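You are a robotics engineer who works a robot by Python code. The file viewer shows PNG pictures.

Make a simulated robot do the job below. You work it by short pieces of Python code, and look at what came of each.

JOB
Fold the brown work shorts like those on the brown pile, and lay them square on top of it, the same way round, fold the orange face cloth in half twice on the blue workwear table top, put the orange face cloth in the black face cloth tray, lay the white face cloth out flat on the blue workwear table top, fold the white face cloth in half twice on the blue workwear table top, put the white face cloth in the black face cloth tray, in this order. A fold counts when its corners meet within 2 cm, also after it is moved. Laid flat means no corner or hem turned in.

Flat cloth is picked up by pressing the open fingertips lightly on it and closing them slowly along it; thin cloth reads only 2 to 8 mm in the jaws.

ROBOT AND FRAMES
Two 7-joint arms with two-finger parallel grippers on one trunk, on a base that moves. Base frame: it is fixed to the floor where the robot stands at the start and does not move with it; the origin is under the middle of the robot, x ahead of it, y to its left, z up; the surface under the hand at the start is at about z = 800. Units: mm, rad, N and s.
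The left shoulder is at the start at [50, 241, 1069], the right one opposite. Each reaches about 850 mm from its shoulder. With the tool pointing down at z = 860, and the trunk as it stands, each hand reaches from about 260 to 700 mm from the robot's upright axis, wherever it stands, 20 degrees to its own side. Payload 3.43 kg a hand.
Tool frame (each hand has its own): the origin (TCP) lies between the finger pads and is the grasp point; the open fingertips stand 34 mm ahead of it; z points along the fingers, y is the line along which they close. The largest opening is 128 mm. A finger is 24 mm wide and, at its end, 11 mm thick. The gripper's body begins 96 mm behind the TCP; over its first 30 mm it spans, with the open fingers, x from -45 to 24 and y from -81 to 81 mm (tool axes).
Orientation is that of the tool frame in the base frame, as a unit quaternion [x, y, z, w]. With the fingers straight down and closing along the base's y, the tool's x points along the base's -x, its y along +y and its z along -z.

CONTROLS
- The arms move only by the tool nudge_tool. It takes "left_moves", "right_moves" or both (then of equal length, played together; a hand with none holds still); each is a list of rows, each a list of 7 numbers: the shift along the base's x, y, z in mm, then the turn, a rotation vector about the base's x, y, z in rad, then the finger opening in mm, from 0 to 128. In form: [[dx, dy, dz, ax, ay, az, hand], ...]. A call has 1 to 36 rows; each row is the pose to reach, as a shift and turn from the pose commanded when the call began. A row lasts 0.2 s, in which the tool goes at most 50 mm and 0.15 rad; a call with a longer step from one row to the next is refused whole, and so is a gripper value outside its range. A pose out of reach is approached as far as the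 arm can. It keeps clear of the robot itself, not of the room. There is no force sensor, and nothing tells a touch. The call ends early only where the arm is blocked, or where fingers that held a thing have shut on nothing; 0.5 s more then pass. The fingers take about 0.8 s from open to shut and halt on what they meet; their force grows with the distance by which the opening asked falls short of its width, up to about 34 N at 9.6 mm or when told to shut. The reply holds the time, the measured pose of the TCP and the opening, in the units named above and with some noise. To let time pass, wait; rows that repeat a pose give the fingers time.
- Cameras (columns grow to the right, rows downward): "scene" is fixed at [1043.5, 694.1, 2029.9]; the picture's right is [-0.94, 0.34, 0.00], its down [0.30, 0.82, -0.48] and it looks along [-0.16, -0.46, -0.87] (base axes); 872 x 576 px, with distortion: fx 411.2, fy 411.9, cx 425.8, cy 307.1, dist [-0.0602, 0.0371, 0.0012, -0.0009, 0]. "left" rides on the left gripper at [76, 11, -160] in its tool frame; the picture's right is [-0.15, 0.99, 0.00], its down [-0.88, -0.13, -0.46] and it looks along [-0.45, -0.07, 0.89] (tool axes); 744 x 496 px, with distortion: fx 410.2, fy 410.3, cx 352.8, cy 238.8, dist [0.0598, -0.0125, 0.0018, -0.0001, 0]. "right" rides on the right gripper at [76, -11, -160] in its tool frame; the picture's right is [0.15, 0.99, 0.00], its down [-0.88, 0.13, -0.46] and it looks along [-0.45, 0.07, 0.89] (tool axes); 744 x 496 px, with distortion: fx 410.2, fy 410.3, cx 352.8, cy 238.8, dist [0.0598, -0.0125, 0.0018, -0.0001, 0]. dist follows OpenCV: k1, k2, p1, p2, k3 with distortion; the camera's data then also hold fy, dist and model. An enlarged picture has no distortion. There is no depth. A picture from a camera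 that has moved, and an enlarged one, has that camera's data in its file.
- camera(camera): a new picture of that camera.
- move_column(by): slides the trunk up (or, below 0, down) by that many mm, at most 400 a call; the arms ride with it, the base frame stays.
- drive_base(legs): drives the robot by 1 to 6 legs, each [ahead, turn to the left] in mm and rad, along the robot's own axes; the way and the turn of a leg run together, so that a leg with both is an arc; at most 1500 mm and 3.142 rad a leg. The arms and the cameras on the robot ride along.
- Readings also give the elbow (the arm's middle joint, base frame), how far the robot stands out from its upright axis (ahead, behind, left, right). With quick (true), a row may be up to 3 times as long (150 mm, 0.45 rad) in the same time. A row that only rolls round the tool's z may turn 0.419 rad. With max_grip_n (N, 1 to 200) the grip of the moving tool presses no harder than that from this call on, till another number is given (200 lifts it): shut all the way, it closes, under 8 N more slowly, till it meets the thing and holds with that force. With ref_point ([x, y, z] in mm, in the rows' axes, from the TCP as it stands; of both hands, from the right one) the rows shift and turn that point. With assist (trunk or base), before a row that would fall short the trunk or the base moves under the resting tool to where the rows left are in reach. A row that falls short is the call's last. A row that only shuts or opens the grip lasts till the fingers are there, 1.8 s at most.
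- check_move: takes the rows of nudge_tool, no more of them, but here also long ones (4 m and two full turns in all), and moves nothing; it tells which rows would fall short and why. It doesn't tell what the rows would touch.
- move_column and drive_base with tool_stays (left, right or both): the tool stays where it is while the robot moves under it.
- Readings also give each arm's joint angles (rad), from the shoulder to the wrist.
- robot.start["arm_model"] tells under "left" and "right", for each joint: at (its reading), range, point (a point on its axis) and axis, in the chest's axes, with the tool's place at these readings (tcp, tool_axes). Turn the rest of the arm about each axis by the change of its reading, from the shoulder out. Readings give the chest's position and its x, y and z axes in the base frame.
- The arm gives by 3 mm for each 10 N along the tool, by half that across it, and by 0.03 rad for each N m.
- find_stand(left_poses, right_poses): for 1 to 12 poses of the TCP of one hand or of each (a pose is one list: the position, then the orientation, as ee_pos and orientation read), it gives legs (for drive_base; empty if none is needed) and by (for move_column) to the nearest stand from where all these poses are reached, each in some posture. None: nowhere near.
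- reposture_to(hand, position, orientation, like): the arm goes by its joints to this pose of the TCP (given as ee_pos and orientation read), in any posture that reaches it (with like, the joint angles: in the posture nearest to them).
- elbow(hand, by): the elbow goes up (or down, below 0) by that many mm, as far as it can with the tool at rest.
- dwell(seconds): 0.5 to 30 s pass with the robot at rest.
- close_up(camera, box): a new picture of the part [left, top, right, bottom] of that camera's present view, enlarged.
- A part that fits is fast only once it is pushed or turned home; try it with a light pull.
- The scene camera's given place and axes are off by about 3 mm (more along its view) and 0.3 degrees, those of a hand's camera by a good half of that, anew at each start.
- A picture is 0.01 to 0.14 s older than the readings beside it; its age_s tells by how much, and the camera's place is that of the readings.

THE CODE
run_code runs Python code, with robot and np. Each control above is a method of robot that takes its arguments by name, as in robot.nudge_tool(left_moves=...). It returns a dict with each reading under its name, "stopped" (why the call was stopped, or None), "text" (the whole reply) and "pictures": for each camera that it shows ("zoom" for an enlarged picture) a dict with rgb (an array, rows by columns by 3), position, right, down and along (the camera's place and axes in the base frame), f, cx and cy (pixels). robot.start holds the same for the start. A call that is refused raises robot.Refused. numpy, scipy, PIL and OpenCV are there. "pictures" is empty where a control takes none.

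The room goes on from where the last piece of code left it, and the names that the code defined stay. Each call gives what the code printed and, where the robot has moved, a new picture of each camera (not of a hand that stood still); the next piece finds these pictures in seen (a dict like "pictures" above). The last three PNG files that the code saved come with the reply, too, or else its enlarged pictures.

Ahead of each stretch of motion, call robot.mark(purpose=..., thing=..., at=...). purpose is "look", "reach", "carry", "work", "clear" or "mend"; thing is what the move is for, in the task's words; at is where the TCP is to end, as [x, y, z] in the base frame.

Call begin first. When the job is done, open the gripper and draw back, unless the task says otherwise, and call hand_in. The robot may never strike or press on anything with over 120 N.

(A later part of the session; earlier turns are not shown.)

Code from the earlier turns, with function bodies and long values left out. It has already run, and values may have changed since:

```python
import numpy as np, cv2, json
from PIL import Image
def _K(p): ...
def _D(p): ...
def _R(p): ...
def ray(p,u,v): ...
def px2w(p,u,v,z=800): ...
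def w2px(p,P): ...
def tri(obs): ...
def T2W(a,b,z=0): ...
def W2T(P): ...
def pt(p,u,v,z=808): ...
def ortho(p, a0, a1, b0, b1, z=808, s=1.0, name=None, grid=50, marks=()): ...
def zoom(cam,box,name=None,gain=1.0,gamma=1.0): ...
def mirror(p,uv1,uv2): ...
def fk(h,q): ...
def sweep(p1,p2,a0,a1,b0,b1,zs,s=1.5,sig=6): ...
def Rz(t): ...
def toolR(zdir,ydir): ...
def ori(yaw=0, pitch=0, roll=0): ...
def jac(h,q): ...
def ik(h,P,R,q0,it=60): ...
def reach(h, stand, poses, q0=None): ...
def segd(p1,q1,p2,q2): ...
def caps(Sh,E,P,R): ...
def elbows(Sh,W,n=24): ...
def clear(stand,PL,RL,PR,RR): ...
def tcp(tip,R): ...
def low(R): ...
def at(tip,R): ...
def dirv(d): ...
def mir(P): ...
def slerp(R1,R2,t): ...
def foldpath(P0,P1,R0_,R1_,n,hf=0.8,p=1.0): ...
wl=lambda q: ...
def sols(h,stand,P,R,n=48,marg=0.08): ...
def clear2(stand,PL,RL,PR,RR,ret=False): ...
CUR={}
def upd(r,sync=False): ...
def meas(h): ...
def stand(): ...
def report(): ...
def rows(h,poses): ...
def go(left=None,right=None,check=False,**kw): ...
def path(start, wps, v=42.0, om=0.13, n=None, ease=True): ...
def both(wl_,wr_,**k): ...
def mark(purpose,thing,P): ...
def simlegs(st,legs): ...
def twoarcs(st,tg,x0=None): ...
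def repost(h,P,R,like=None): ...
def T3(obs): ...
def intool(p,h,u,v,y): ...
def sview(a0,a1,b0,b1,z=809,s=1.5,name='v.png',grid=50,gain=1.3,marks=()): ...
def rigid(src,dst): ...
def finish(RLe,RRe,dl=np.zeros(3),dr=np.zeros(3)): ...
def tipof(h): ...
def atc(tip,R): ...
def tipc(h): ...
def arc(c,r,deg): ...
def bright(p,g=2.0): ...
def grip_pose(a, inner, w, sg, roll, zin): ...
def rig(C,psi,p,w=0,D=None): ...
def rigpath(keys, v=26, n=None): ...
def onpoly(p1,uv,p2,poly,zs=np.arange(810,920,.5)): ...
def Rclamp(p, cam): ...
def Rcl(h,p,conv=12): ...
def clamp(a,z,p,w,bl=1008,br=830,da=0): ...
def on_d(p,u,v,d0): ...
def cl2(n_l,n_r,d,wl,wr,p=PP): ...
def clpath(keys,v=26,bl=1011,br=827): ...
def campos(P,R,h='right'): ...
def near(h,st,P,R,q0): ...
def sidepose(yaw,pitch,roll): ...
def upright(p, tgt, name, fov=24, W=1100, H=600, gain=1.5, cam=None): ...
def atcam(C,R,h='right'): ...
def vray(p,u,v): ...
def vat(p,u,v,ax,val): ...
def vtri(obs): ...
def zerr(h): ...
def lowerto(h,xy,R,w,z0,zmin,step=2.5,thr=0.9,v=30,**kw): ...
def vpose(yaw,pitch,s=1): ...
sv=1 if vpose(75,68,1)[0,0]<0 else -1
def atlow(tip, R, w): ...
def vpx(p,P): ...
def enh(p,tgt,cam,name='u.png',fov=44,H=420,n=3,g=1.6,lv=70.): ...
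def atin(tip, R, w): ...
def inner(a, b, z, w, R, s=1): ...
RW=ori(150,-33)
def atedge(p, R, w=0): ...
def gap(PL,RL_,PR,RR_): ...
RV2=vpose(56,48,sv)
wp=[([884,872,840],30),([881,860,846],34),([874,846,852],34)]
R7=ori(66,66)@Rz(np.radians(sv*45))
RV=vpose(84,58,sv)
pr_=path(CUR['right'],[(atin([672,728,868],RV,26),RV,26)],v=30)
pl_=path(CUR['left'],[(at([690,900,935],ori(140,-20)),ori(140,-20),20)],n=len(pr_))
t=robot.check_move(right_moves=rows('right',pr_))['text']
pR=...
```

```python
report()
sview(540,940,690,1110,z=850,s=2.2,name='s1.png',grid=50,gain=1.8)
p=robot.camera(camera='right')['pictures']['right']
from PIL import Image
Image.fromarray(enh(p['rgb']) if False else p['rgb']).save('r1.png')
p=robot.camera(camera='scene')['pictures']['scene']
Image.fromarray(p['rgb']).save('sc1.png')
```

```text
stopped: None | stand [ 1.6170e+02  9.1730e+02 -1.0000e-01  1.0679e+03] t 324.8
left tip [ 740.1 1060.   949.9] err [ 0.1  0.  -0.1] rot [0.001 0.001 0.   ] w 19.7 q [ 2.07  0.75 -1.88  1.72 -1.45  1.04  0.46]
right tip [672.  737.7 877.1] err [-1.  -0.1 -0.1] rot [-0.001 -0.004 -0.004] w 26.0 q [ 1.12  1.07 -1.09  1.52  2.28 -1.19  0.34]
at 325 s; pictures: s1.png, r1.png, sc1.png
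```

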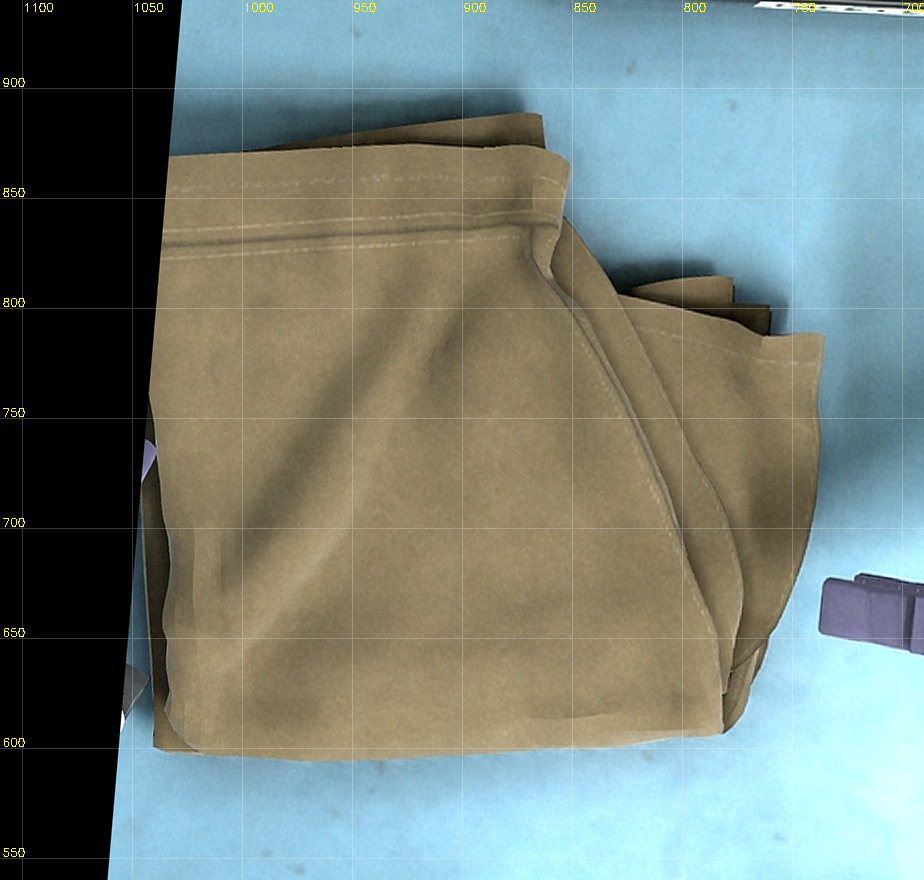

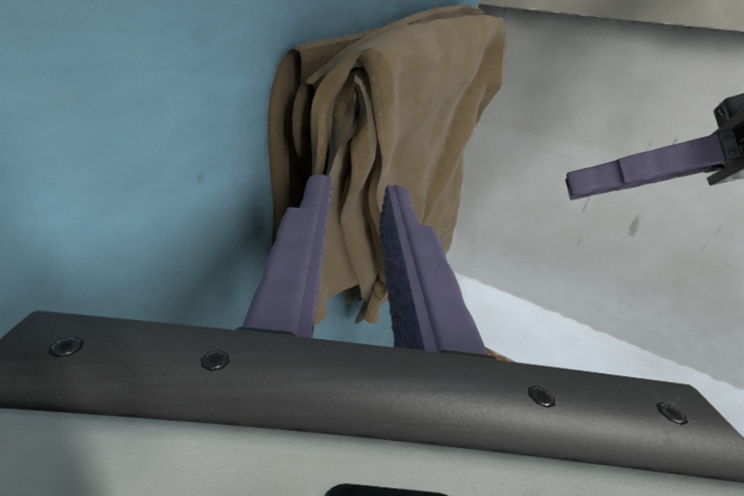

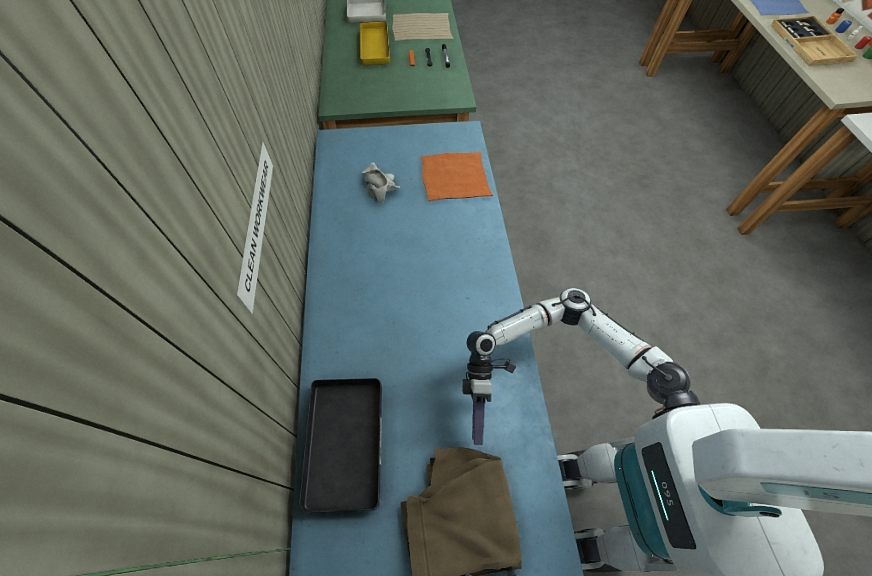

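```python
import inspect
print(CUR)
z=robot.close_up(camera='right',box=[230,0,530,330])['pictures']['zoom']
v=upright(z,np.array([700,790,850.]),'u1.png',fov=50,W=1100,H=700,gain=1.8)
```

```text
{'left': [array([ 732.67889804, 1064.22684019,  985.05046773]), array([[ 7.26310017e-01, -5.00000000e-01,  4.71671240e-01],
       [-4.19335284e-01, -8.66025404e-01, -2.72319518e-01],
       [ 5.44639035e-01, -2.77555756e-17, -8.38670568e-01]]), 20.0], 'right': [array([670.01641389, 709.12743885, 895.18716281]), array([[-9.94521895e-01,  5.53916463e-02,  8.86451643e-02],
       [ 1.04528463e-01,  5.27016311e-01,  8.43402400e-01],
       [-3.40005801e-16,  8.48048096e-01, -5.29919264e-01]]), 26.0]}
at 325 s; pictures: u1.png
```

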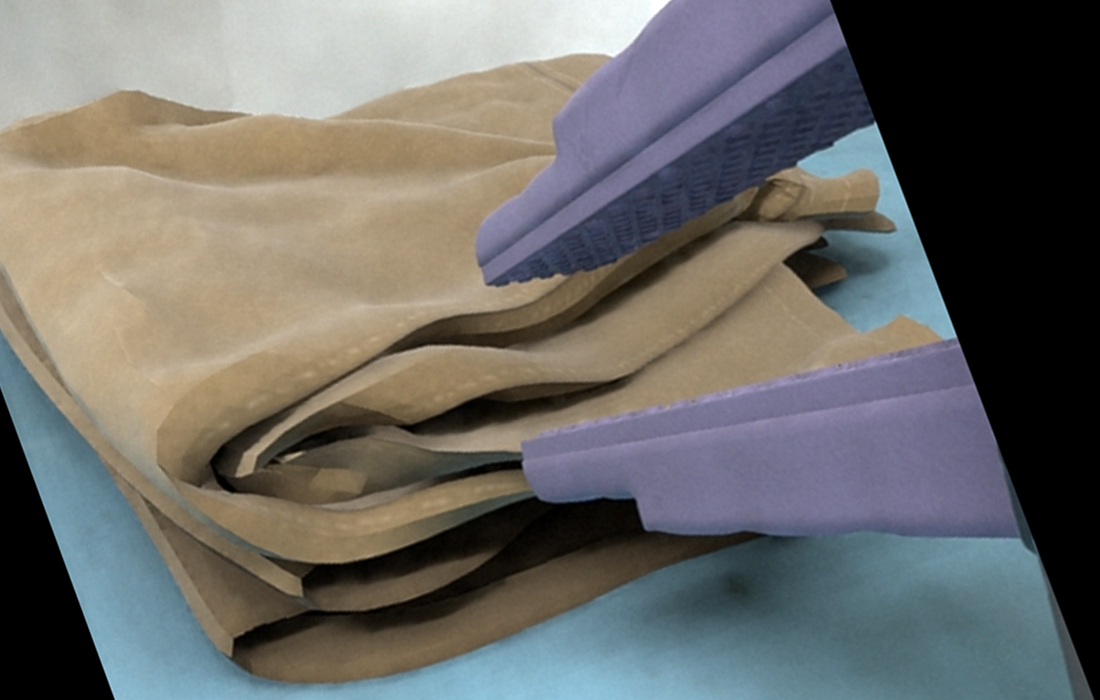

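```python
for (u,vv,bb,nm) in [(400,395,777,'edge'),(440,390,777,'edge'),(500,385,778,'edge'),(560,382,779,'edge'),(620,375,783,'edge'),(450,347,790,'top of strip'),(450,437,775,'leg under'),(560,415,772,'leg under'),(440,318,796,'top seam'),(540,305,801,'top seam'),(470,478,745,'leg seam')]:
    print(nm,(u,vv),np.round(vat(v,u,vv,1,bb),1))
print(sv)
print({k:[np.round(j['range'],2) for j in robot.start['arm_model'][k]['joints']] for k in ['left','right']} if 'joints' in robot.start['arm_model']['left'] else robot.start['arm_model']['left'])
```

```text
edge (400, 395) [657.2 777.  855.7]
edge (440, 390) [666.1 777.  854.5]
edge (500, 385) [680.7 778.  851.4]
edge (560, 382) [696.3 779.  847.6]
edge (620, 375) [715.  783.  842.8]
top of strip (450, 347) [674.7 790.  856.9]
leg under (450, 437) [667.  775.  843.9]
leg under (560, 415) [692.2 772.  843.7]
top seam (440, 318) [675.3 796.  861.4]
top seam (540, 305) [703.6 801.  856.4]
leg seam (470, 478) [657.2 745.  853.2]
1
{'at': [2.14396, 0.12915, -1.66312, 1.29364, -1.01788, 1.71199, -1.96297], 'range': [[-1.15192, 2.96706], [-0.40143, 2.56563], [-2.56563, 2.56563], [0.03491, 2.51327], [-2.86234, 2.86234], [-2.00713, 2.00713], [-3.00197, 3.00197]], 'point': [[50.0, 176.7, 0.0], [50.0, 241.1, 0.0], [127.5, 253.1, 50.0], [311.4, 261.3, 166.6], [363.1, 181.4, 190.3], [440.5, -5.1, 218.8], [440.4, -5.1, 163.8]], 'axis': [[0.0, -1.0, 0.0], [-0.5423, 0.0, 0.8402], [-0.8332, -0.1288, -0.5378], [0.53, 0.0913, -0.8431], [-0.3797, 0.9145, -0.1396], [0.9236, 0.3833, -0.0008], [0.0011, -0.0007, 1.0]], 'slides': [False, False, False, False, False, False, False], 'tcp': [440.2, -5.0, -17.2], 'tool_axes': [[-1.0, -0.0012, 0.0011], [-0.0012, 1.0, 0.0007], [-0.0011, 0.0007, -1.0]]}
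at 325 s; pictures: none, as the robot has not moved
```

```python
def lowin(a,b,z,w,R): # pose from the lower finger's inner tip edge (model 34 mm)
    dn=R[:,1] if R[2,1]<0 else -R[:,1]
    return (np.array([a,b,z],float)-34*R[:,2]-dn*(w/2),R,w)
wp=[lowin(673,765,856,18,RV),lowin(673,776,849.5,18,RV)]
mark('reach','brown work shorts, inner waist seam',wp[-1][0])
p=path(CUR['right'],wp,v=14)
print(robot.check_move(right_moves=rows('right',p))['text'][:200])
go(right=p); report()
z=robot.close_up(camera='right',box=[230,0,530,330])['pictures']['zoom']
v=upright(z,np.array([680,790,853.]),'u1.png',fov=40,W=1100,H=700,gain=1.8)
```

```text
every row is in reach
stopped: None | stand [ 1.6170e+02  9.1730e+02 -1.0000e-01  1.0679e+03] t 326.2
left tip [ 740.1 1059.8  950. ] err [ 0.1 -0.2  0. ] rot [0.001 0.001 0.   ] w 19.7 q [ 2.07  0.74 -1.88  1.72 -1.45  1.04  0.46]
right tip [673.1 780.7 857.2] err [-0.4 -0.   0.1] rot [-0.004 -0.002  0.   ] w 17.0 q [ 1.12  1.01 -1.15  1.57  2.23 -1.08  0.39]
at 326 s; pictures: scene, right, u1.png
```

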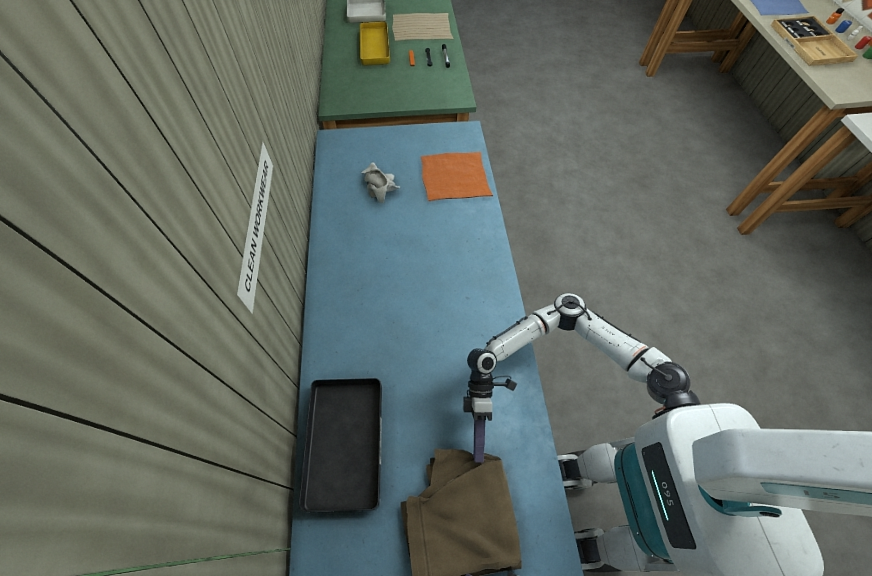

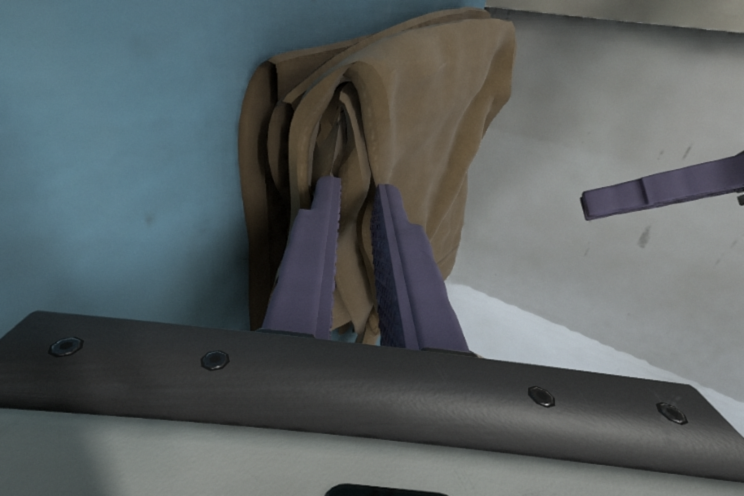

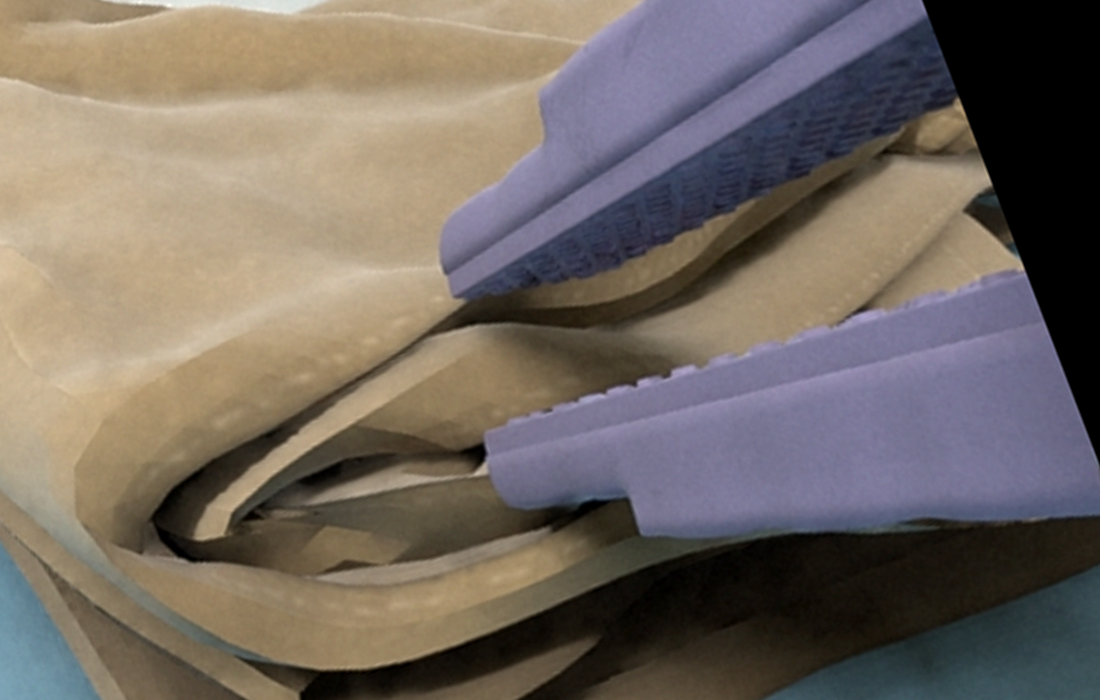

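```python
z=robot.close_up(camera='right',box=[280,90,420,250])['pictures']['zoom']
v=upright(z,np.array([668,780,850.]),'u1.png',fov=20,W=1100,H=700,gain=2.2)
sview(580,910,700,920,z=850,s=3.2,name='s1.png',grid=50,gain=1.8)
for q in [(661,776,849.5),(661,780,849.5),(661,784,846),(661,790,843)]:
    print(q,np.round(vpx(v,np.array(q,float))))
```

```text
(661, 776, 849.5) [485 407]
(661, 780, 849.5) [457 381]
(661, 784, 846) [430 401]
(661, 790, 843) [391 401]
at 326 s; pictures: u1.png, s1.png
```

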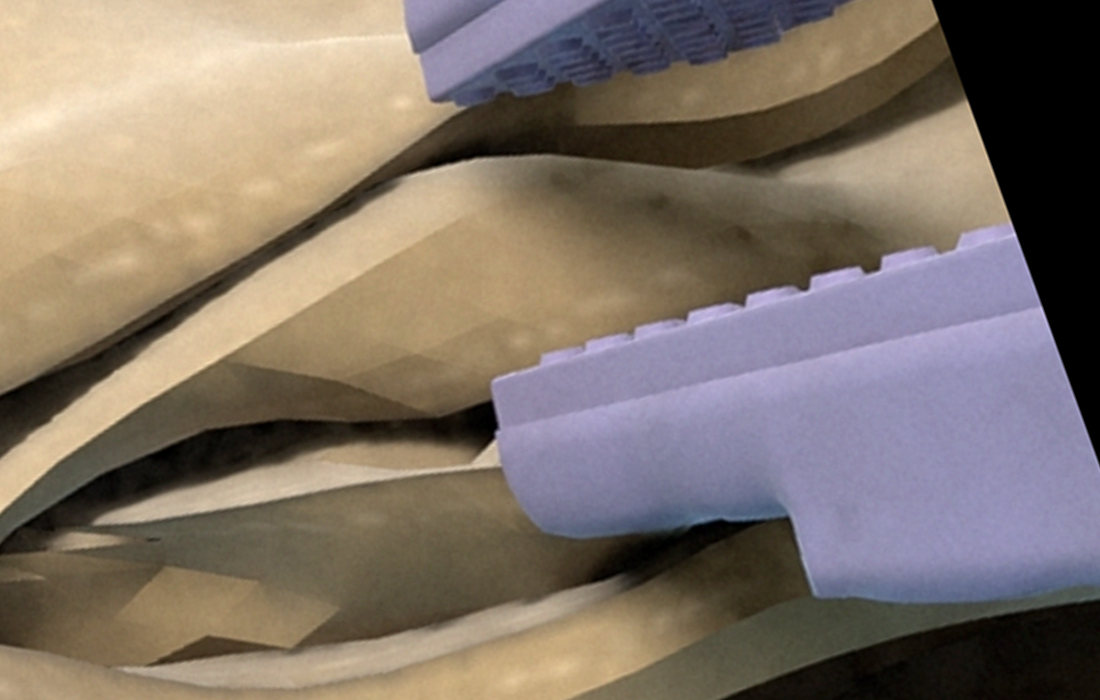

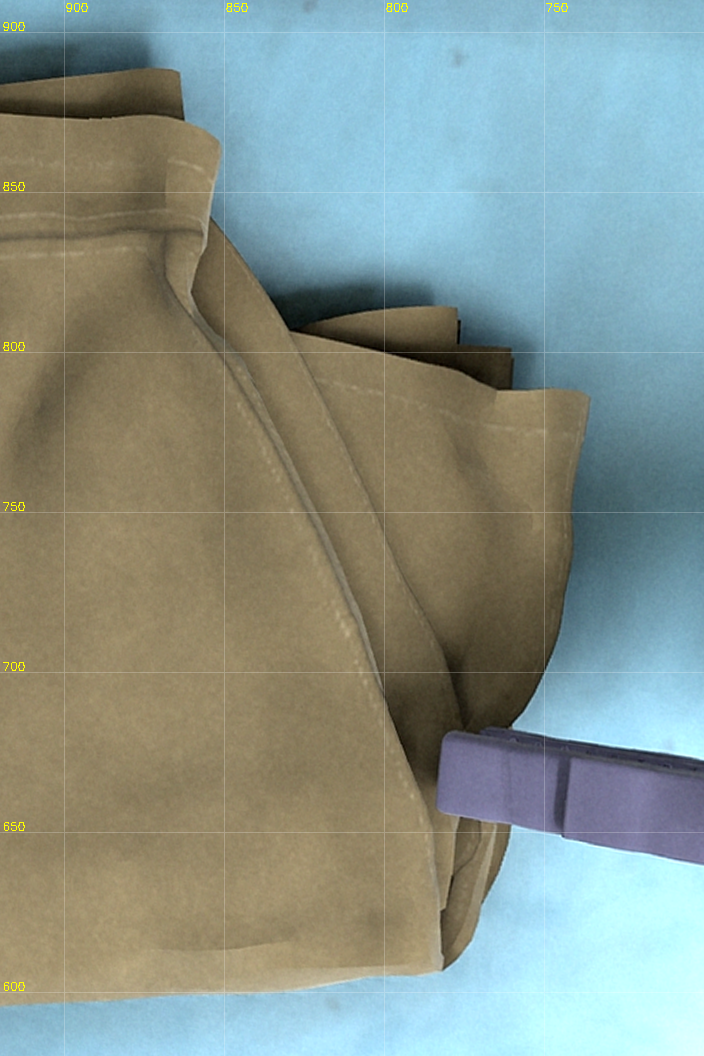

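```python
wp=[lowin(671,769,851,18,RV),lowin(670,769.5,845,20,RV)]
mark('mend','brown work shorts, inner waist seam',wp[-1][0])
p=path(CUR['right'],wp,v=8)
go(right=p); report()
z=robot.close_up(camera='right',box=[280,90,420,250])['pictures']['zoom']
v=upright(z,np.array([668,780,850.]),'u1.png',fov=20,W=1100,H=700,gain=2.2)
for q in [(658,769.5,845),(658,776,845),(658,780,845),(658,784,845),(658,790,845)]:
    print(q,np.round(vpx(v,np.array(q,float))))
```

```text
stopped: None | stand [ 1.6170e+02  9.1730e+02 -1.0000e-01  1.0679e+03] t 327.2
left tip [ 740.2 1059.9  950. ] err [ 0.2 -0.1  0. ] rot [0.001 0.001 0.   ] w 19.7 q [ 2.07  0.75 -1.88  1.72 -1.45  1.04  0.46]
right tip [670.4 774.2 853.5] err [-0.2 -0.6  0. ] rot [-0.004 -0.004 -0.001] w 19.9 q [ 1.1   1.02 -1.14  1.57  2.24 -1.08  0.37]
(658, 769.5, 845) [492 516]
(658, 776, 845) [447 473]
(658, 780, 845) [420 448]
(658, 784, 845) [394 423]
(658, 790, 845) [356 388]
at 327 s; pictures: scene, right, u1.png
```

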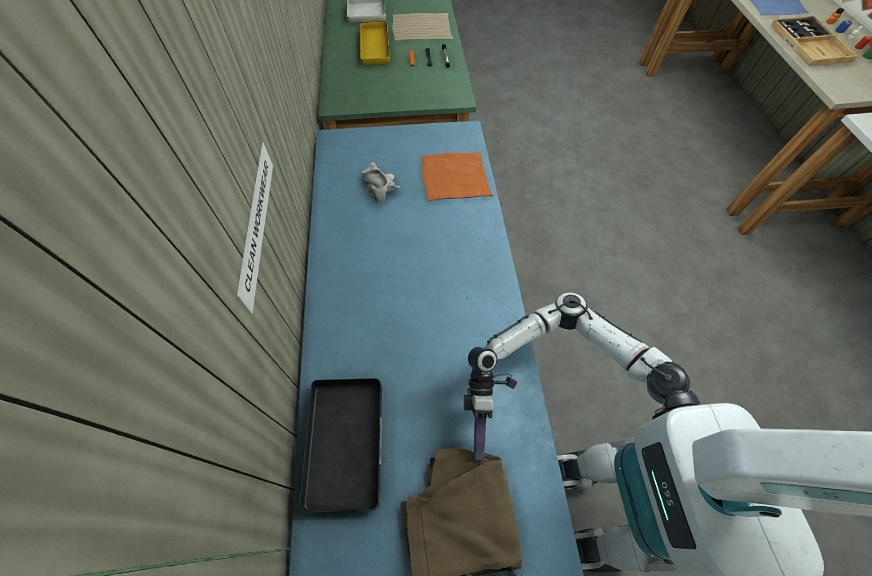

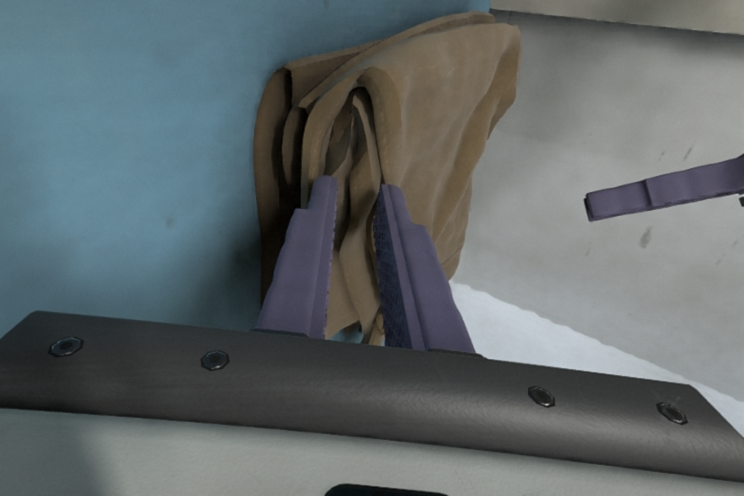

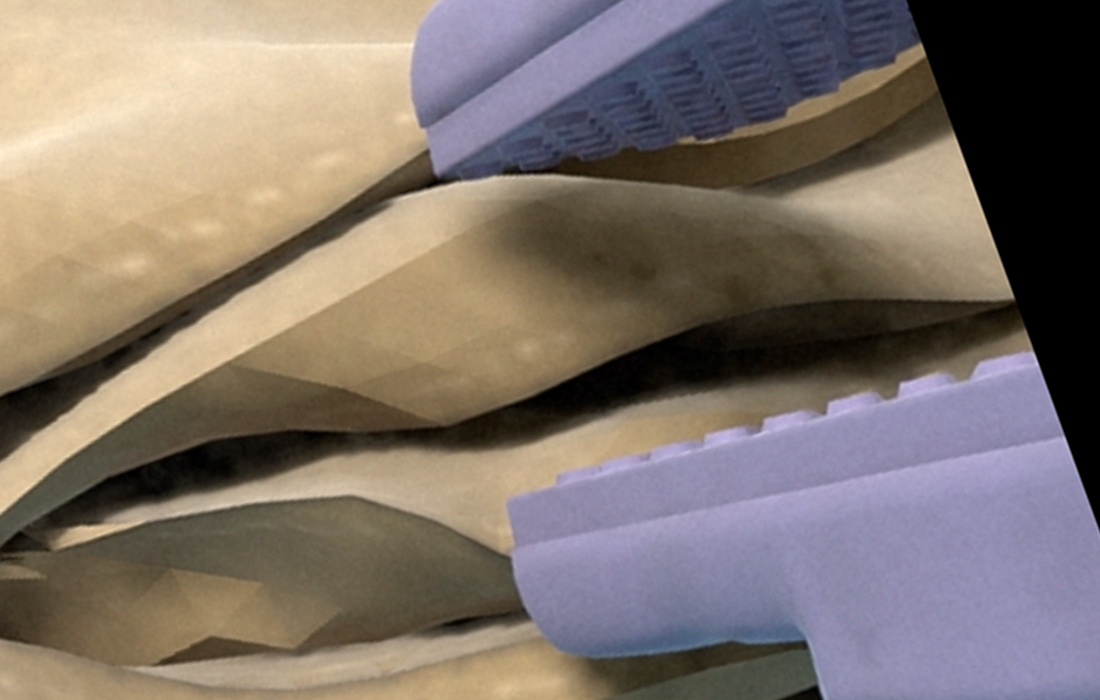

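```python
wp=[lowin(671,783,843.3,22,RV)]
mark('reach','brown work shorts, inner waist seam',wp[-1][0])
p=path(CUR['right'],wp,v=8)
go(right=p); report()
z=robot.close_up(camera='right',box=[280,90,420,250])['pictures']['zoom']
v=upright(z,np.array([668,785,850.]),'u1.png',fov=20,W=1100,H=700,gain=2.2)
```

```text
stopped: None | stand [ 1.6170e+02  9.1730e+02 -1.0000e-01  1.0679e+03] t 328.1
left tip [ 740.2 1059.9  950. ] err [ 0.2 -0.1  0. ] rot [0.001 0.001 0.   ] w 19.7 q [ 2.07  0.74 -1.88  1.72 -1.45  1.04  0.46]
right tip [671.7 788.8 852.4] err [ 0.   0.  -0.2] rot [-0.004 -0.002  0.   ] w 19.9 q [ 1.11  1.   -1.15  1.58  2.22 -1.06  0.4 ]
at 328 s; pictures: scene, right, u1.png
```

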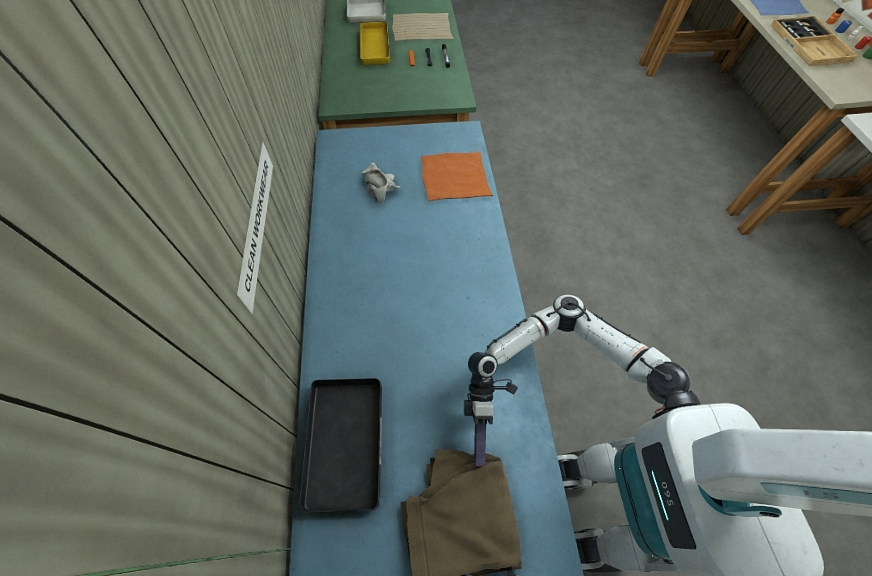

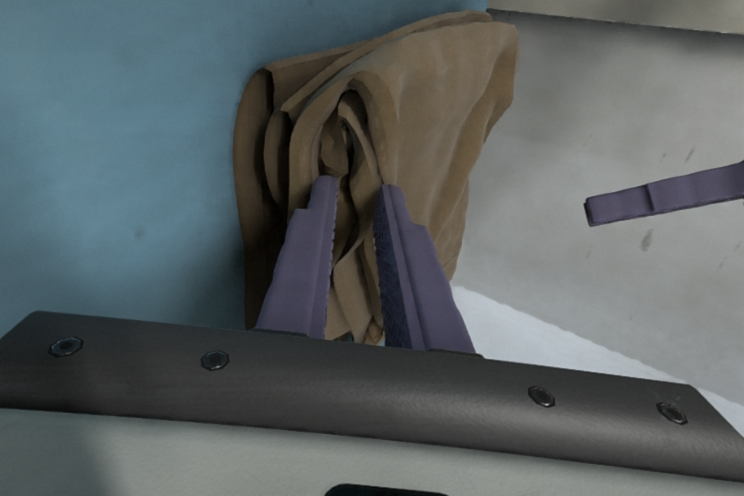

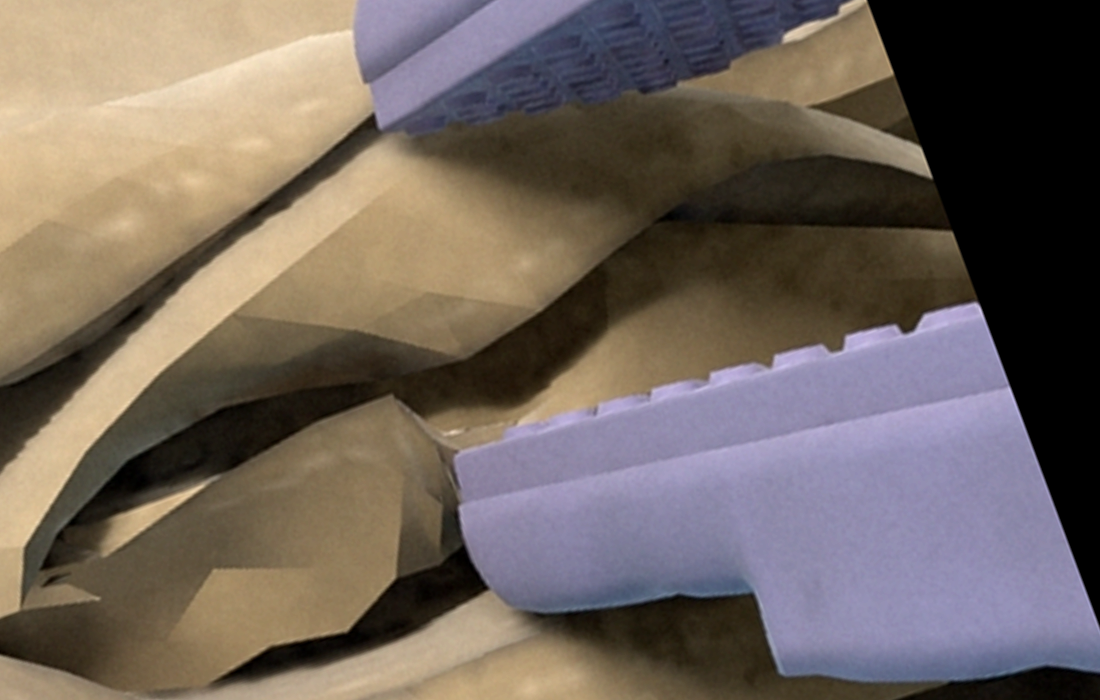

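```python
P,R,w=CUR['right']; up=R[:,1]*np.sign(R[2,1])
P2=P+up*4+np.array([0,0,1.])
mark('work','brown work shorts, inner waist seam',P2)
go(right=[(P+up*1.5,R,15),(P+up*3,R,7),(P2,R,0),(P2+[0,0,1],R,0),(P2+[0,-.5,2],R,0)],max_grip_n=20); report()
z=robot.close_up(camera='right',box=[270,70,440,260])['pictures']['zoom']
v=upright(z,np.array([668,785,855.]),'u1.png',fov=26,W=1100,H=700,gain=2.2)
sview(580,910,700,920,z=850,s=3.2,name='s1.png',grid=50,gain=1.8)
```

```text
stopped: None | stand [ 1.6170e+02  9.1730e+02 -1.0000e-01  1.0679e+03] t 330.0
left tip [ 740.2 1059.9  950. ] err [ 0.2 -0.1  0. ] rot [0.001 0.001 0.   ] w 19.7 q [ 2.07  0.74 -1.88  1.72 -1.45  1.04  0.46]
right tip [671.6 790.4 858.5] err [-0.3 -0.  -0.5] rot [ 0.003 -0.001 -0.   ] w 2.1 q [ 1.11  1.   -1.14  1.59  2.22 -1.06  0.41]
at 330 s; pictures: scene, right, u1.png, s1.png
```

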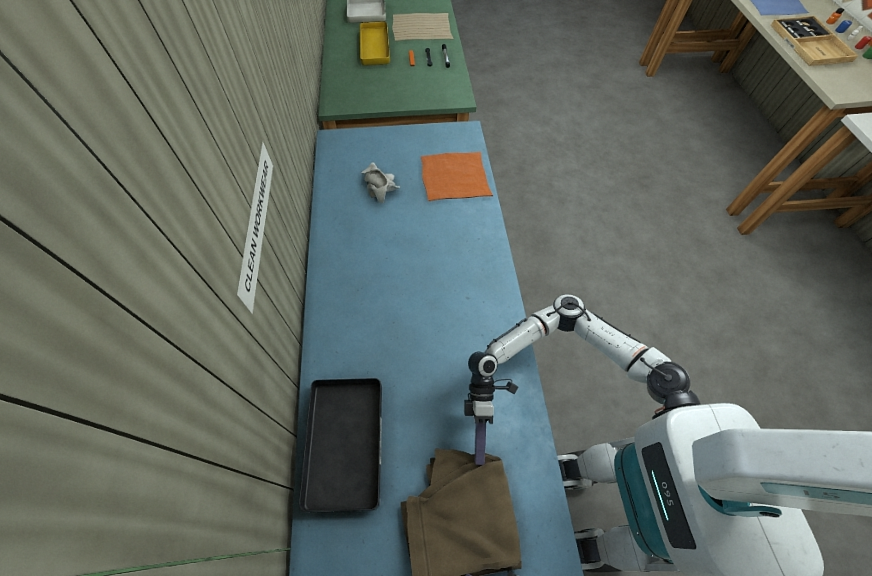

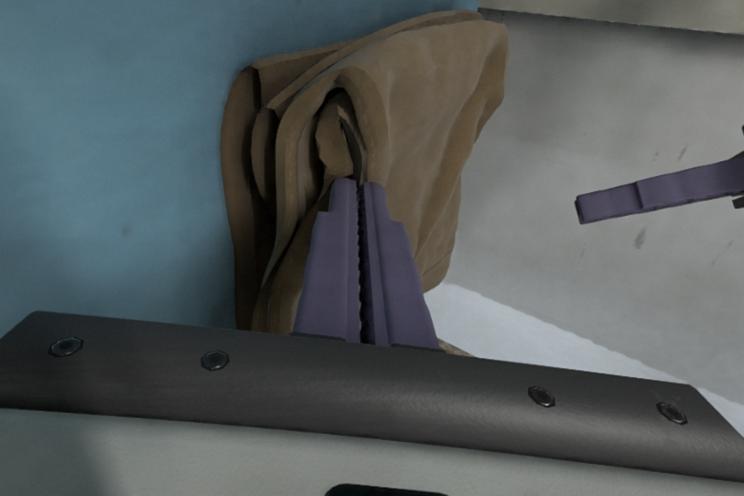

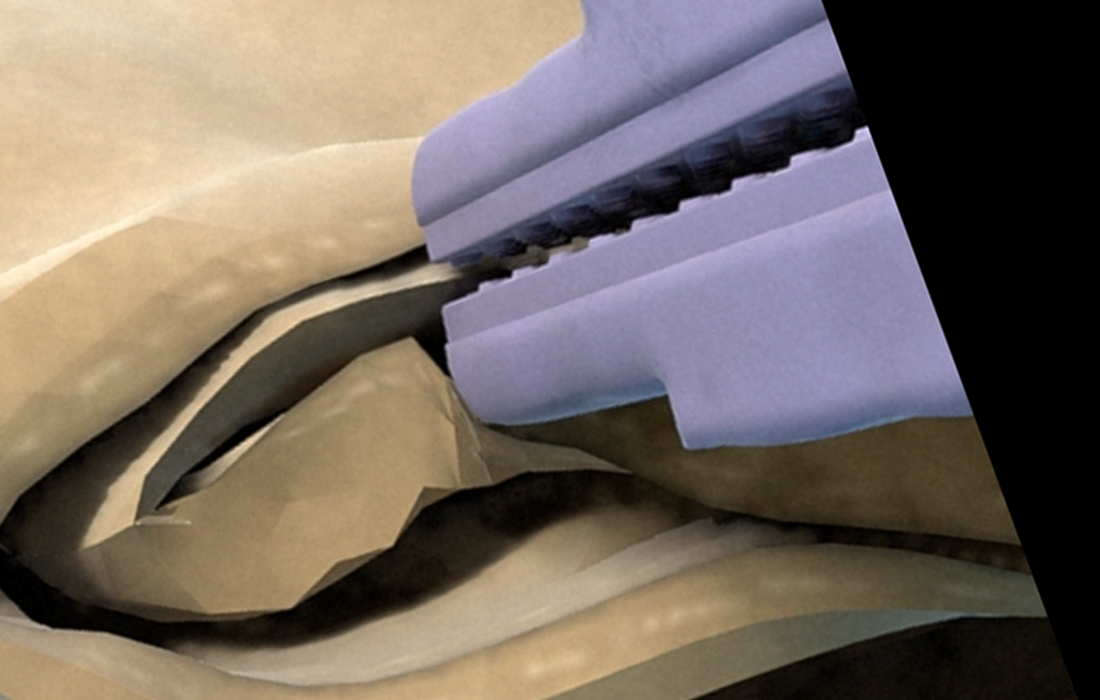

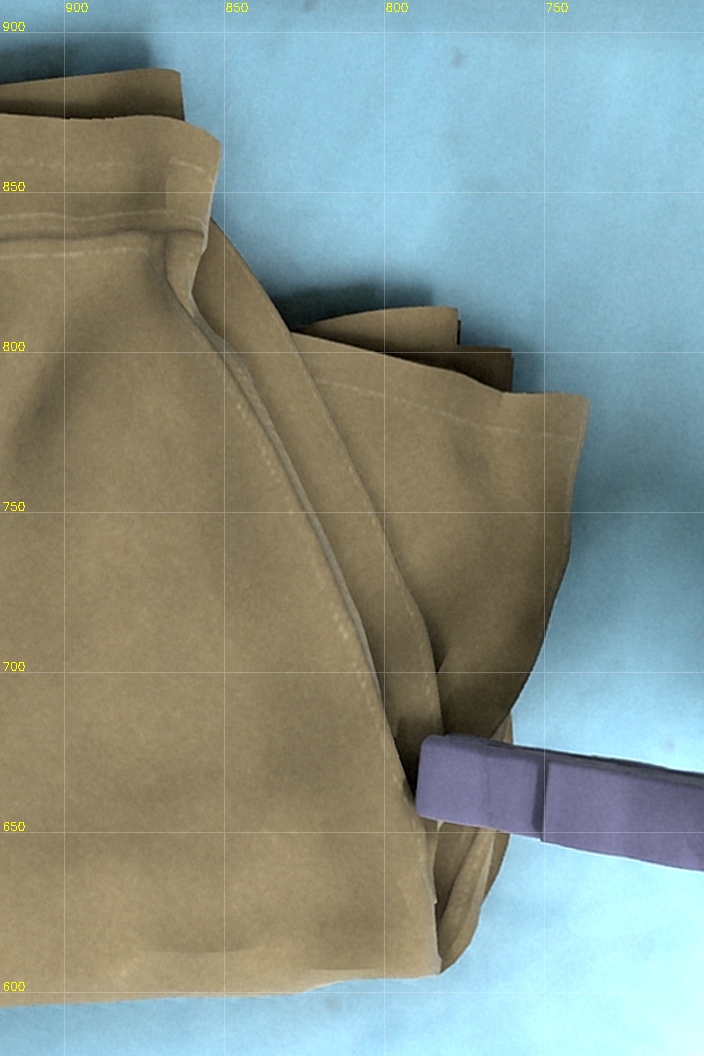

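```python
P,R,w=CUR['right']; P0s=P.copy()
wp=[(P+[-3,-6,0],R,0),(P+[-10,-10,1],R,0),(P+[-18,-12,1],R,0)]
mark('work','brown work shorts, inner waist seam',wp[-1][0])
go(right=path(CUR['right'],wp,v=6)); report()
z=robot.close_up(camera='right',box=[240,20,480,330])['pictures']['zoom']
v=upright(z,np.array([668,785,855.]),'u1.png',fov=42,W=1100,H=700,gain=2.2)
sview(580,910,700,920,z=850,s=3.2,name='s1.png',grid=50,gain=1.8)
```

```text
stopped: None | stand [ 1.6170e+02  9.1730e+02 -1.0000e-01  1.0679e+03] t 331.5
left tip [ 740.1 1060.   950. ] err [0.1 0.  0. ] rot [0.001 0.001 0.   ] w 19.7 q [ 2.07  0.75 -1.88  1.72 -1.45  1.04  0.46]
right tip [653.4 778.2 860.2] err [-0.5 -0.2  0.2] rot [ 0.003 -0.002 -0.003] w 2.1 q [ 1.08  1.07 -1.12  1.66  2.24 -1.05  0.4 ]
at 332 s; pictures: scene, right, u1.png, s1.png
```

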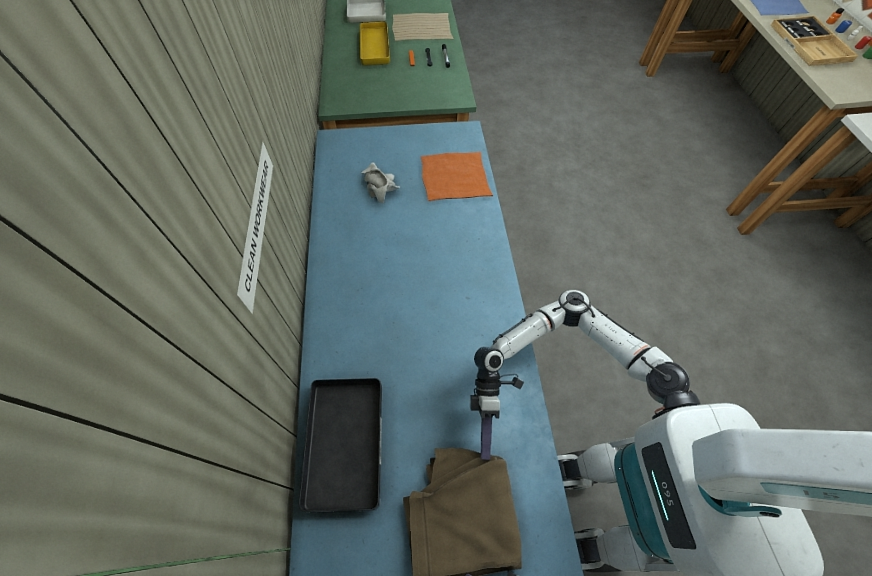

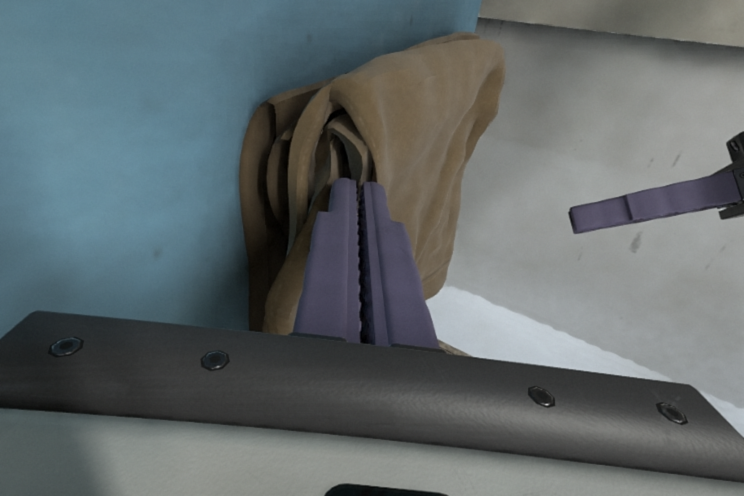

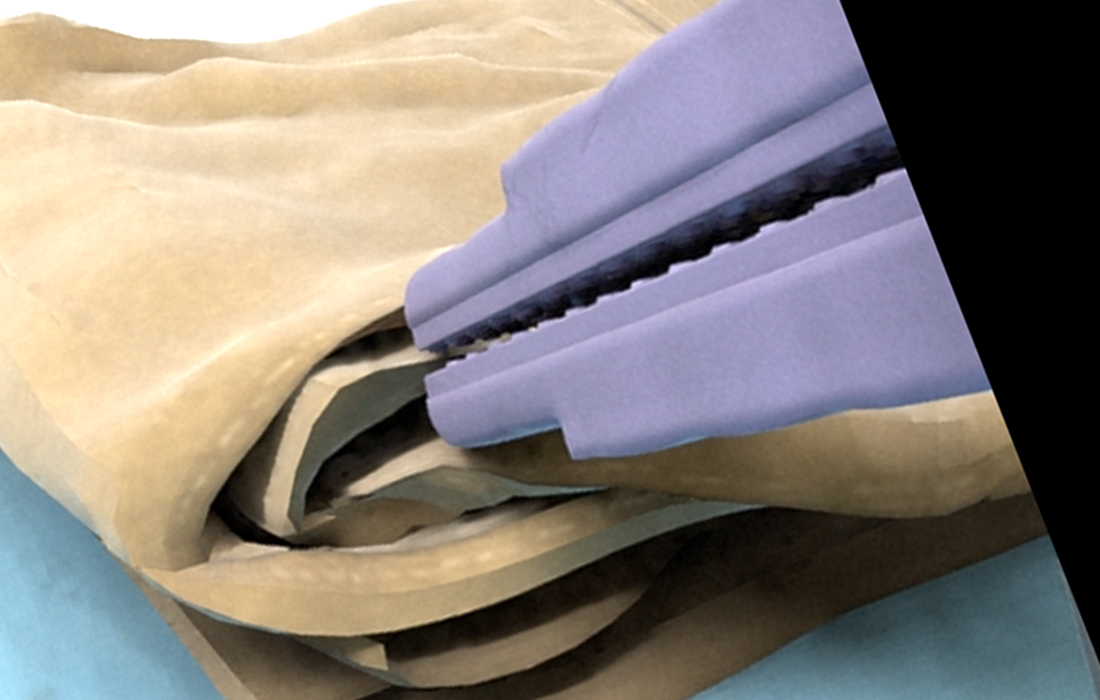

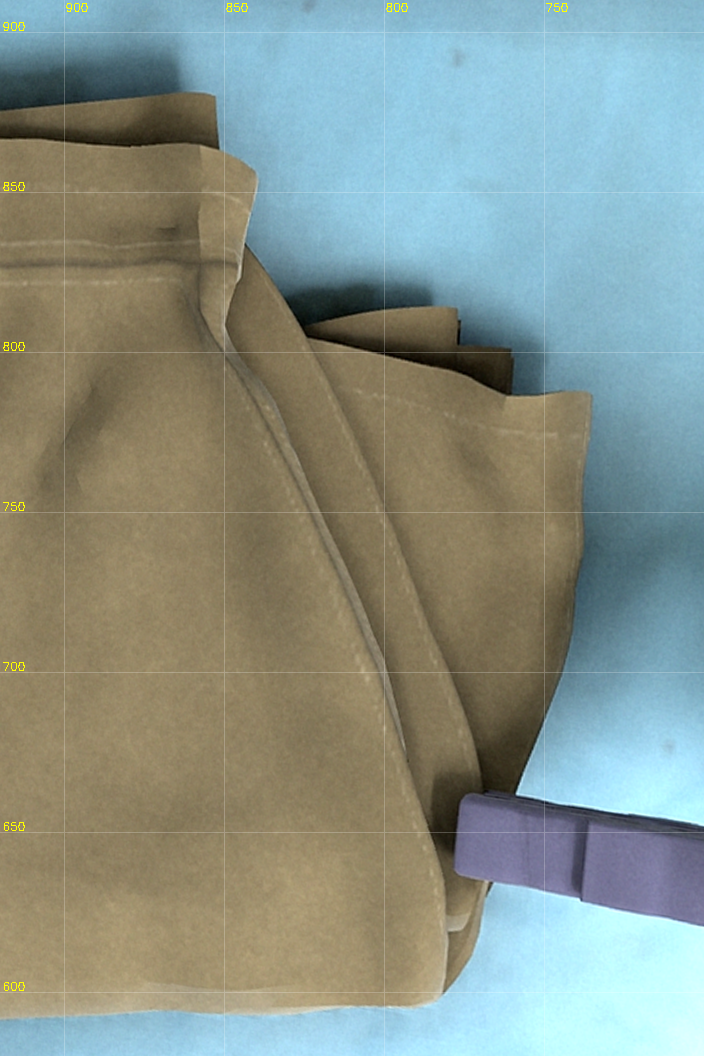

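```python
sview(560,920,700,1080,z=850,s=2.4,name='s1.png',grid=50,gain=1.8)
pl=robot.camera(camera='left')['pictures']['left']
Image.fromarray(enh(pl['rgb'],1.8) if True else pl['rgb']).save('l1.png')
```

```text
Traceback (most recent call last):
  File "code184", line 3, in <module>
    Image.fromarray(enh(pl['rgb'],1.8) if True else pl['rgb']).save('l1.png')
                    ~~~^^^^^^^^^^^^^^^
TypeError: enh() missing 1 required positional argument: 'cam'
at 332 s; pictures: s1.png
```

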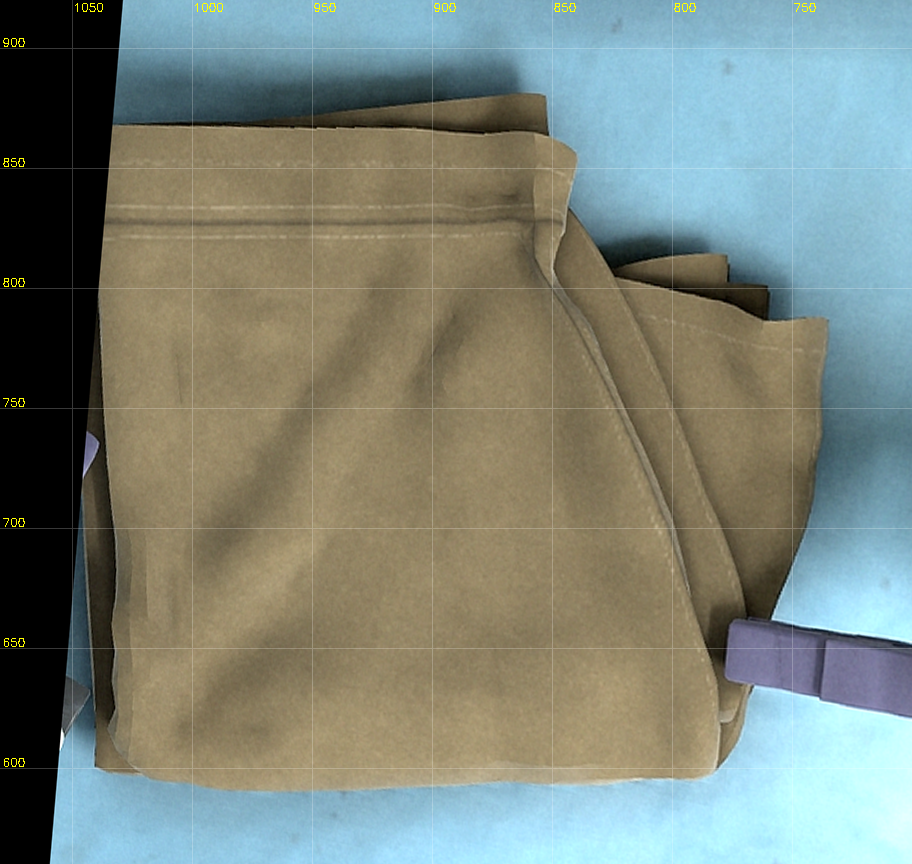

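```python
wp=[(at([815,915,885],RW),RW,0),(at([824,897,860],RW),RW,0)]
mark('reach','brown work shorts, top layer',wp[-1][0])
p=path(CUR['left'],wp,v=35)
print(robot.check_move(left_moves=rows('left',p))['text'][:200], gap(wp[-1][0],RW,CUR['right'][0],CUR['right'][1]))
go(left=p)
zz=lowerto('left',[824,897],RW,0,852,843,step=3,thr=0.35,v=10)
report()
z=robot.close_up(camera='left',box=[200,60,520,300])['pictures']['zoom']
v=upright(z,np.array([830,890,850.]),'u1.png',fov=40,W=1100,H=700,gain=2.0)
sview(580,910,700,920,z=850,s=3.2,name='s1.png',grid=50,gain=1.8)
```

```text
every row is in reach 141.84589086743404
852 1.45
stopped: None | stand [ 1.6170e+02  9.1730e+02 -1.0000e-01  1.0681e+03] t 335.0
left tip [824.4 897.4 853.4] err [0.4 0.4 1.4] rot [ 0.001 -0.001  0.   ] w 0.0 q [ 1.8   0.17 -1.91  1.17 -1.53  0.88  0.53]
right tip [653.9 778.7 859.7] err [ 0.   0.3 -0.3] rot [ 0.003 -0.001 -0.   ] w 2.1 q [ 1.08  1.06 -1.12  1.66  2.24 -1.05  0.4 ]
at 335 s; pictures: scene, left, u1.png, s1.png
```

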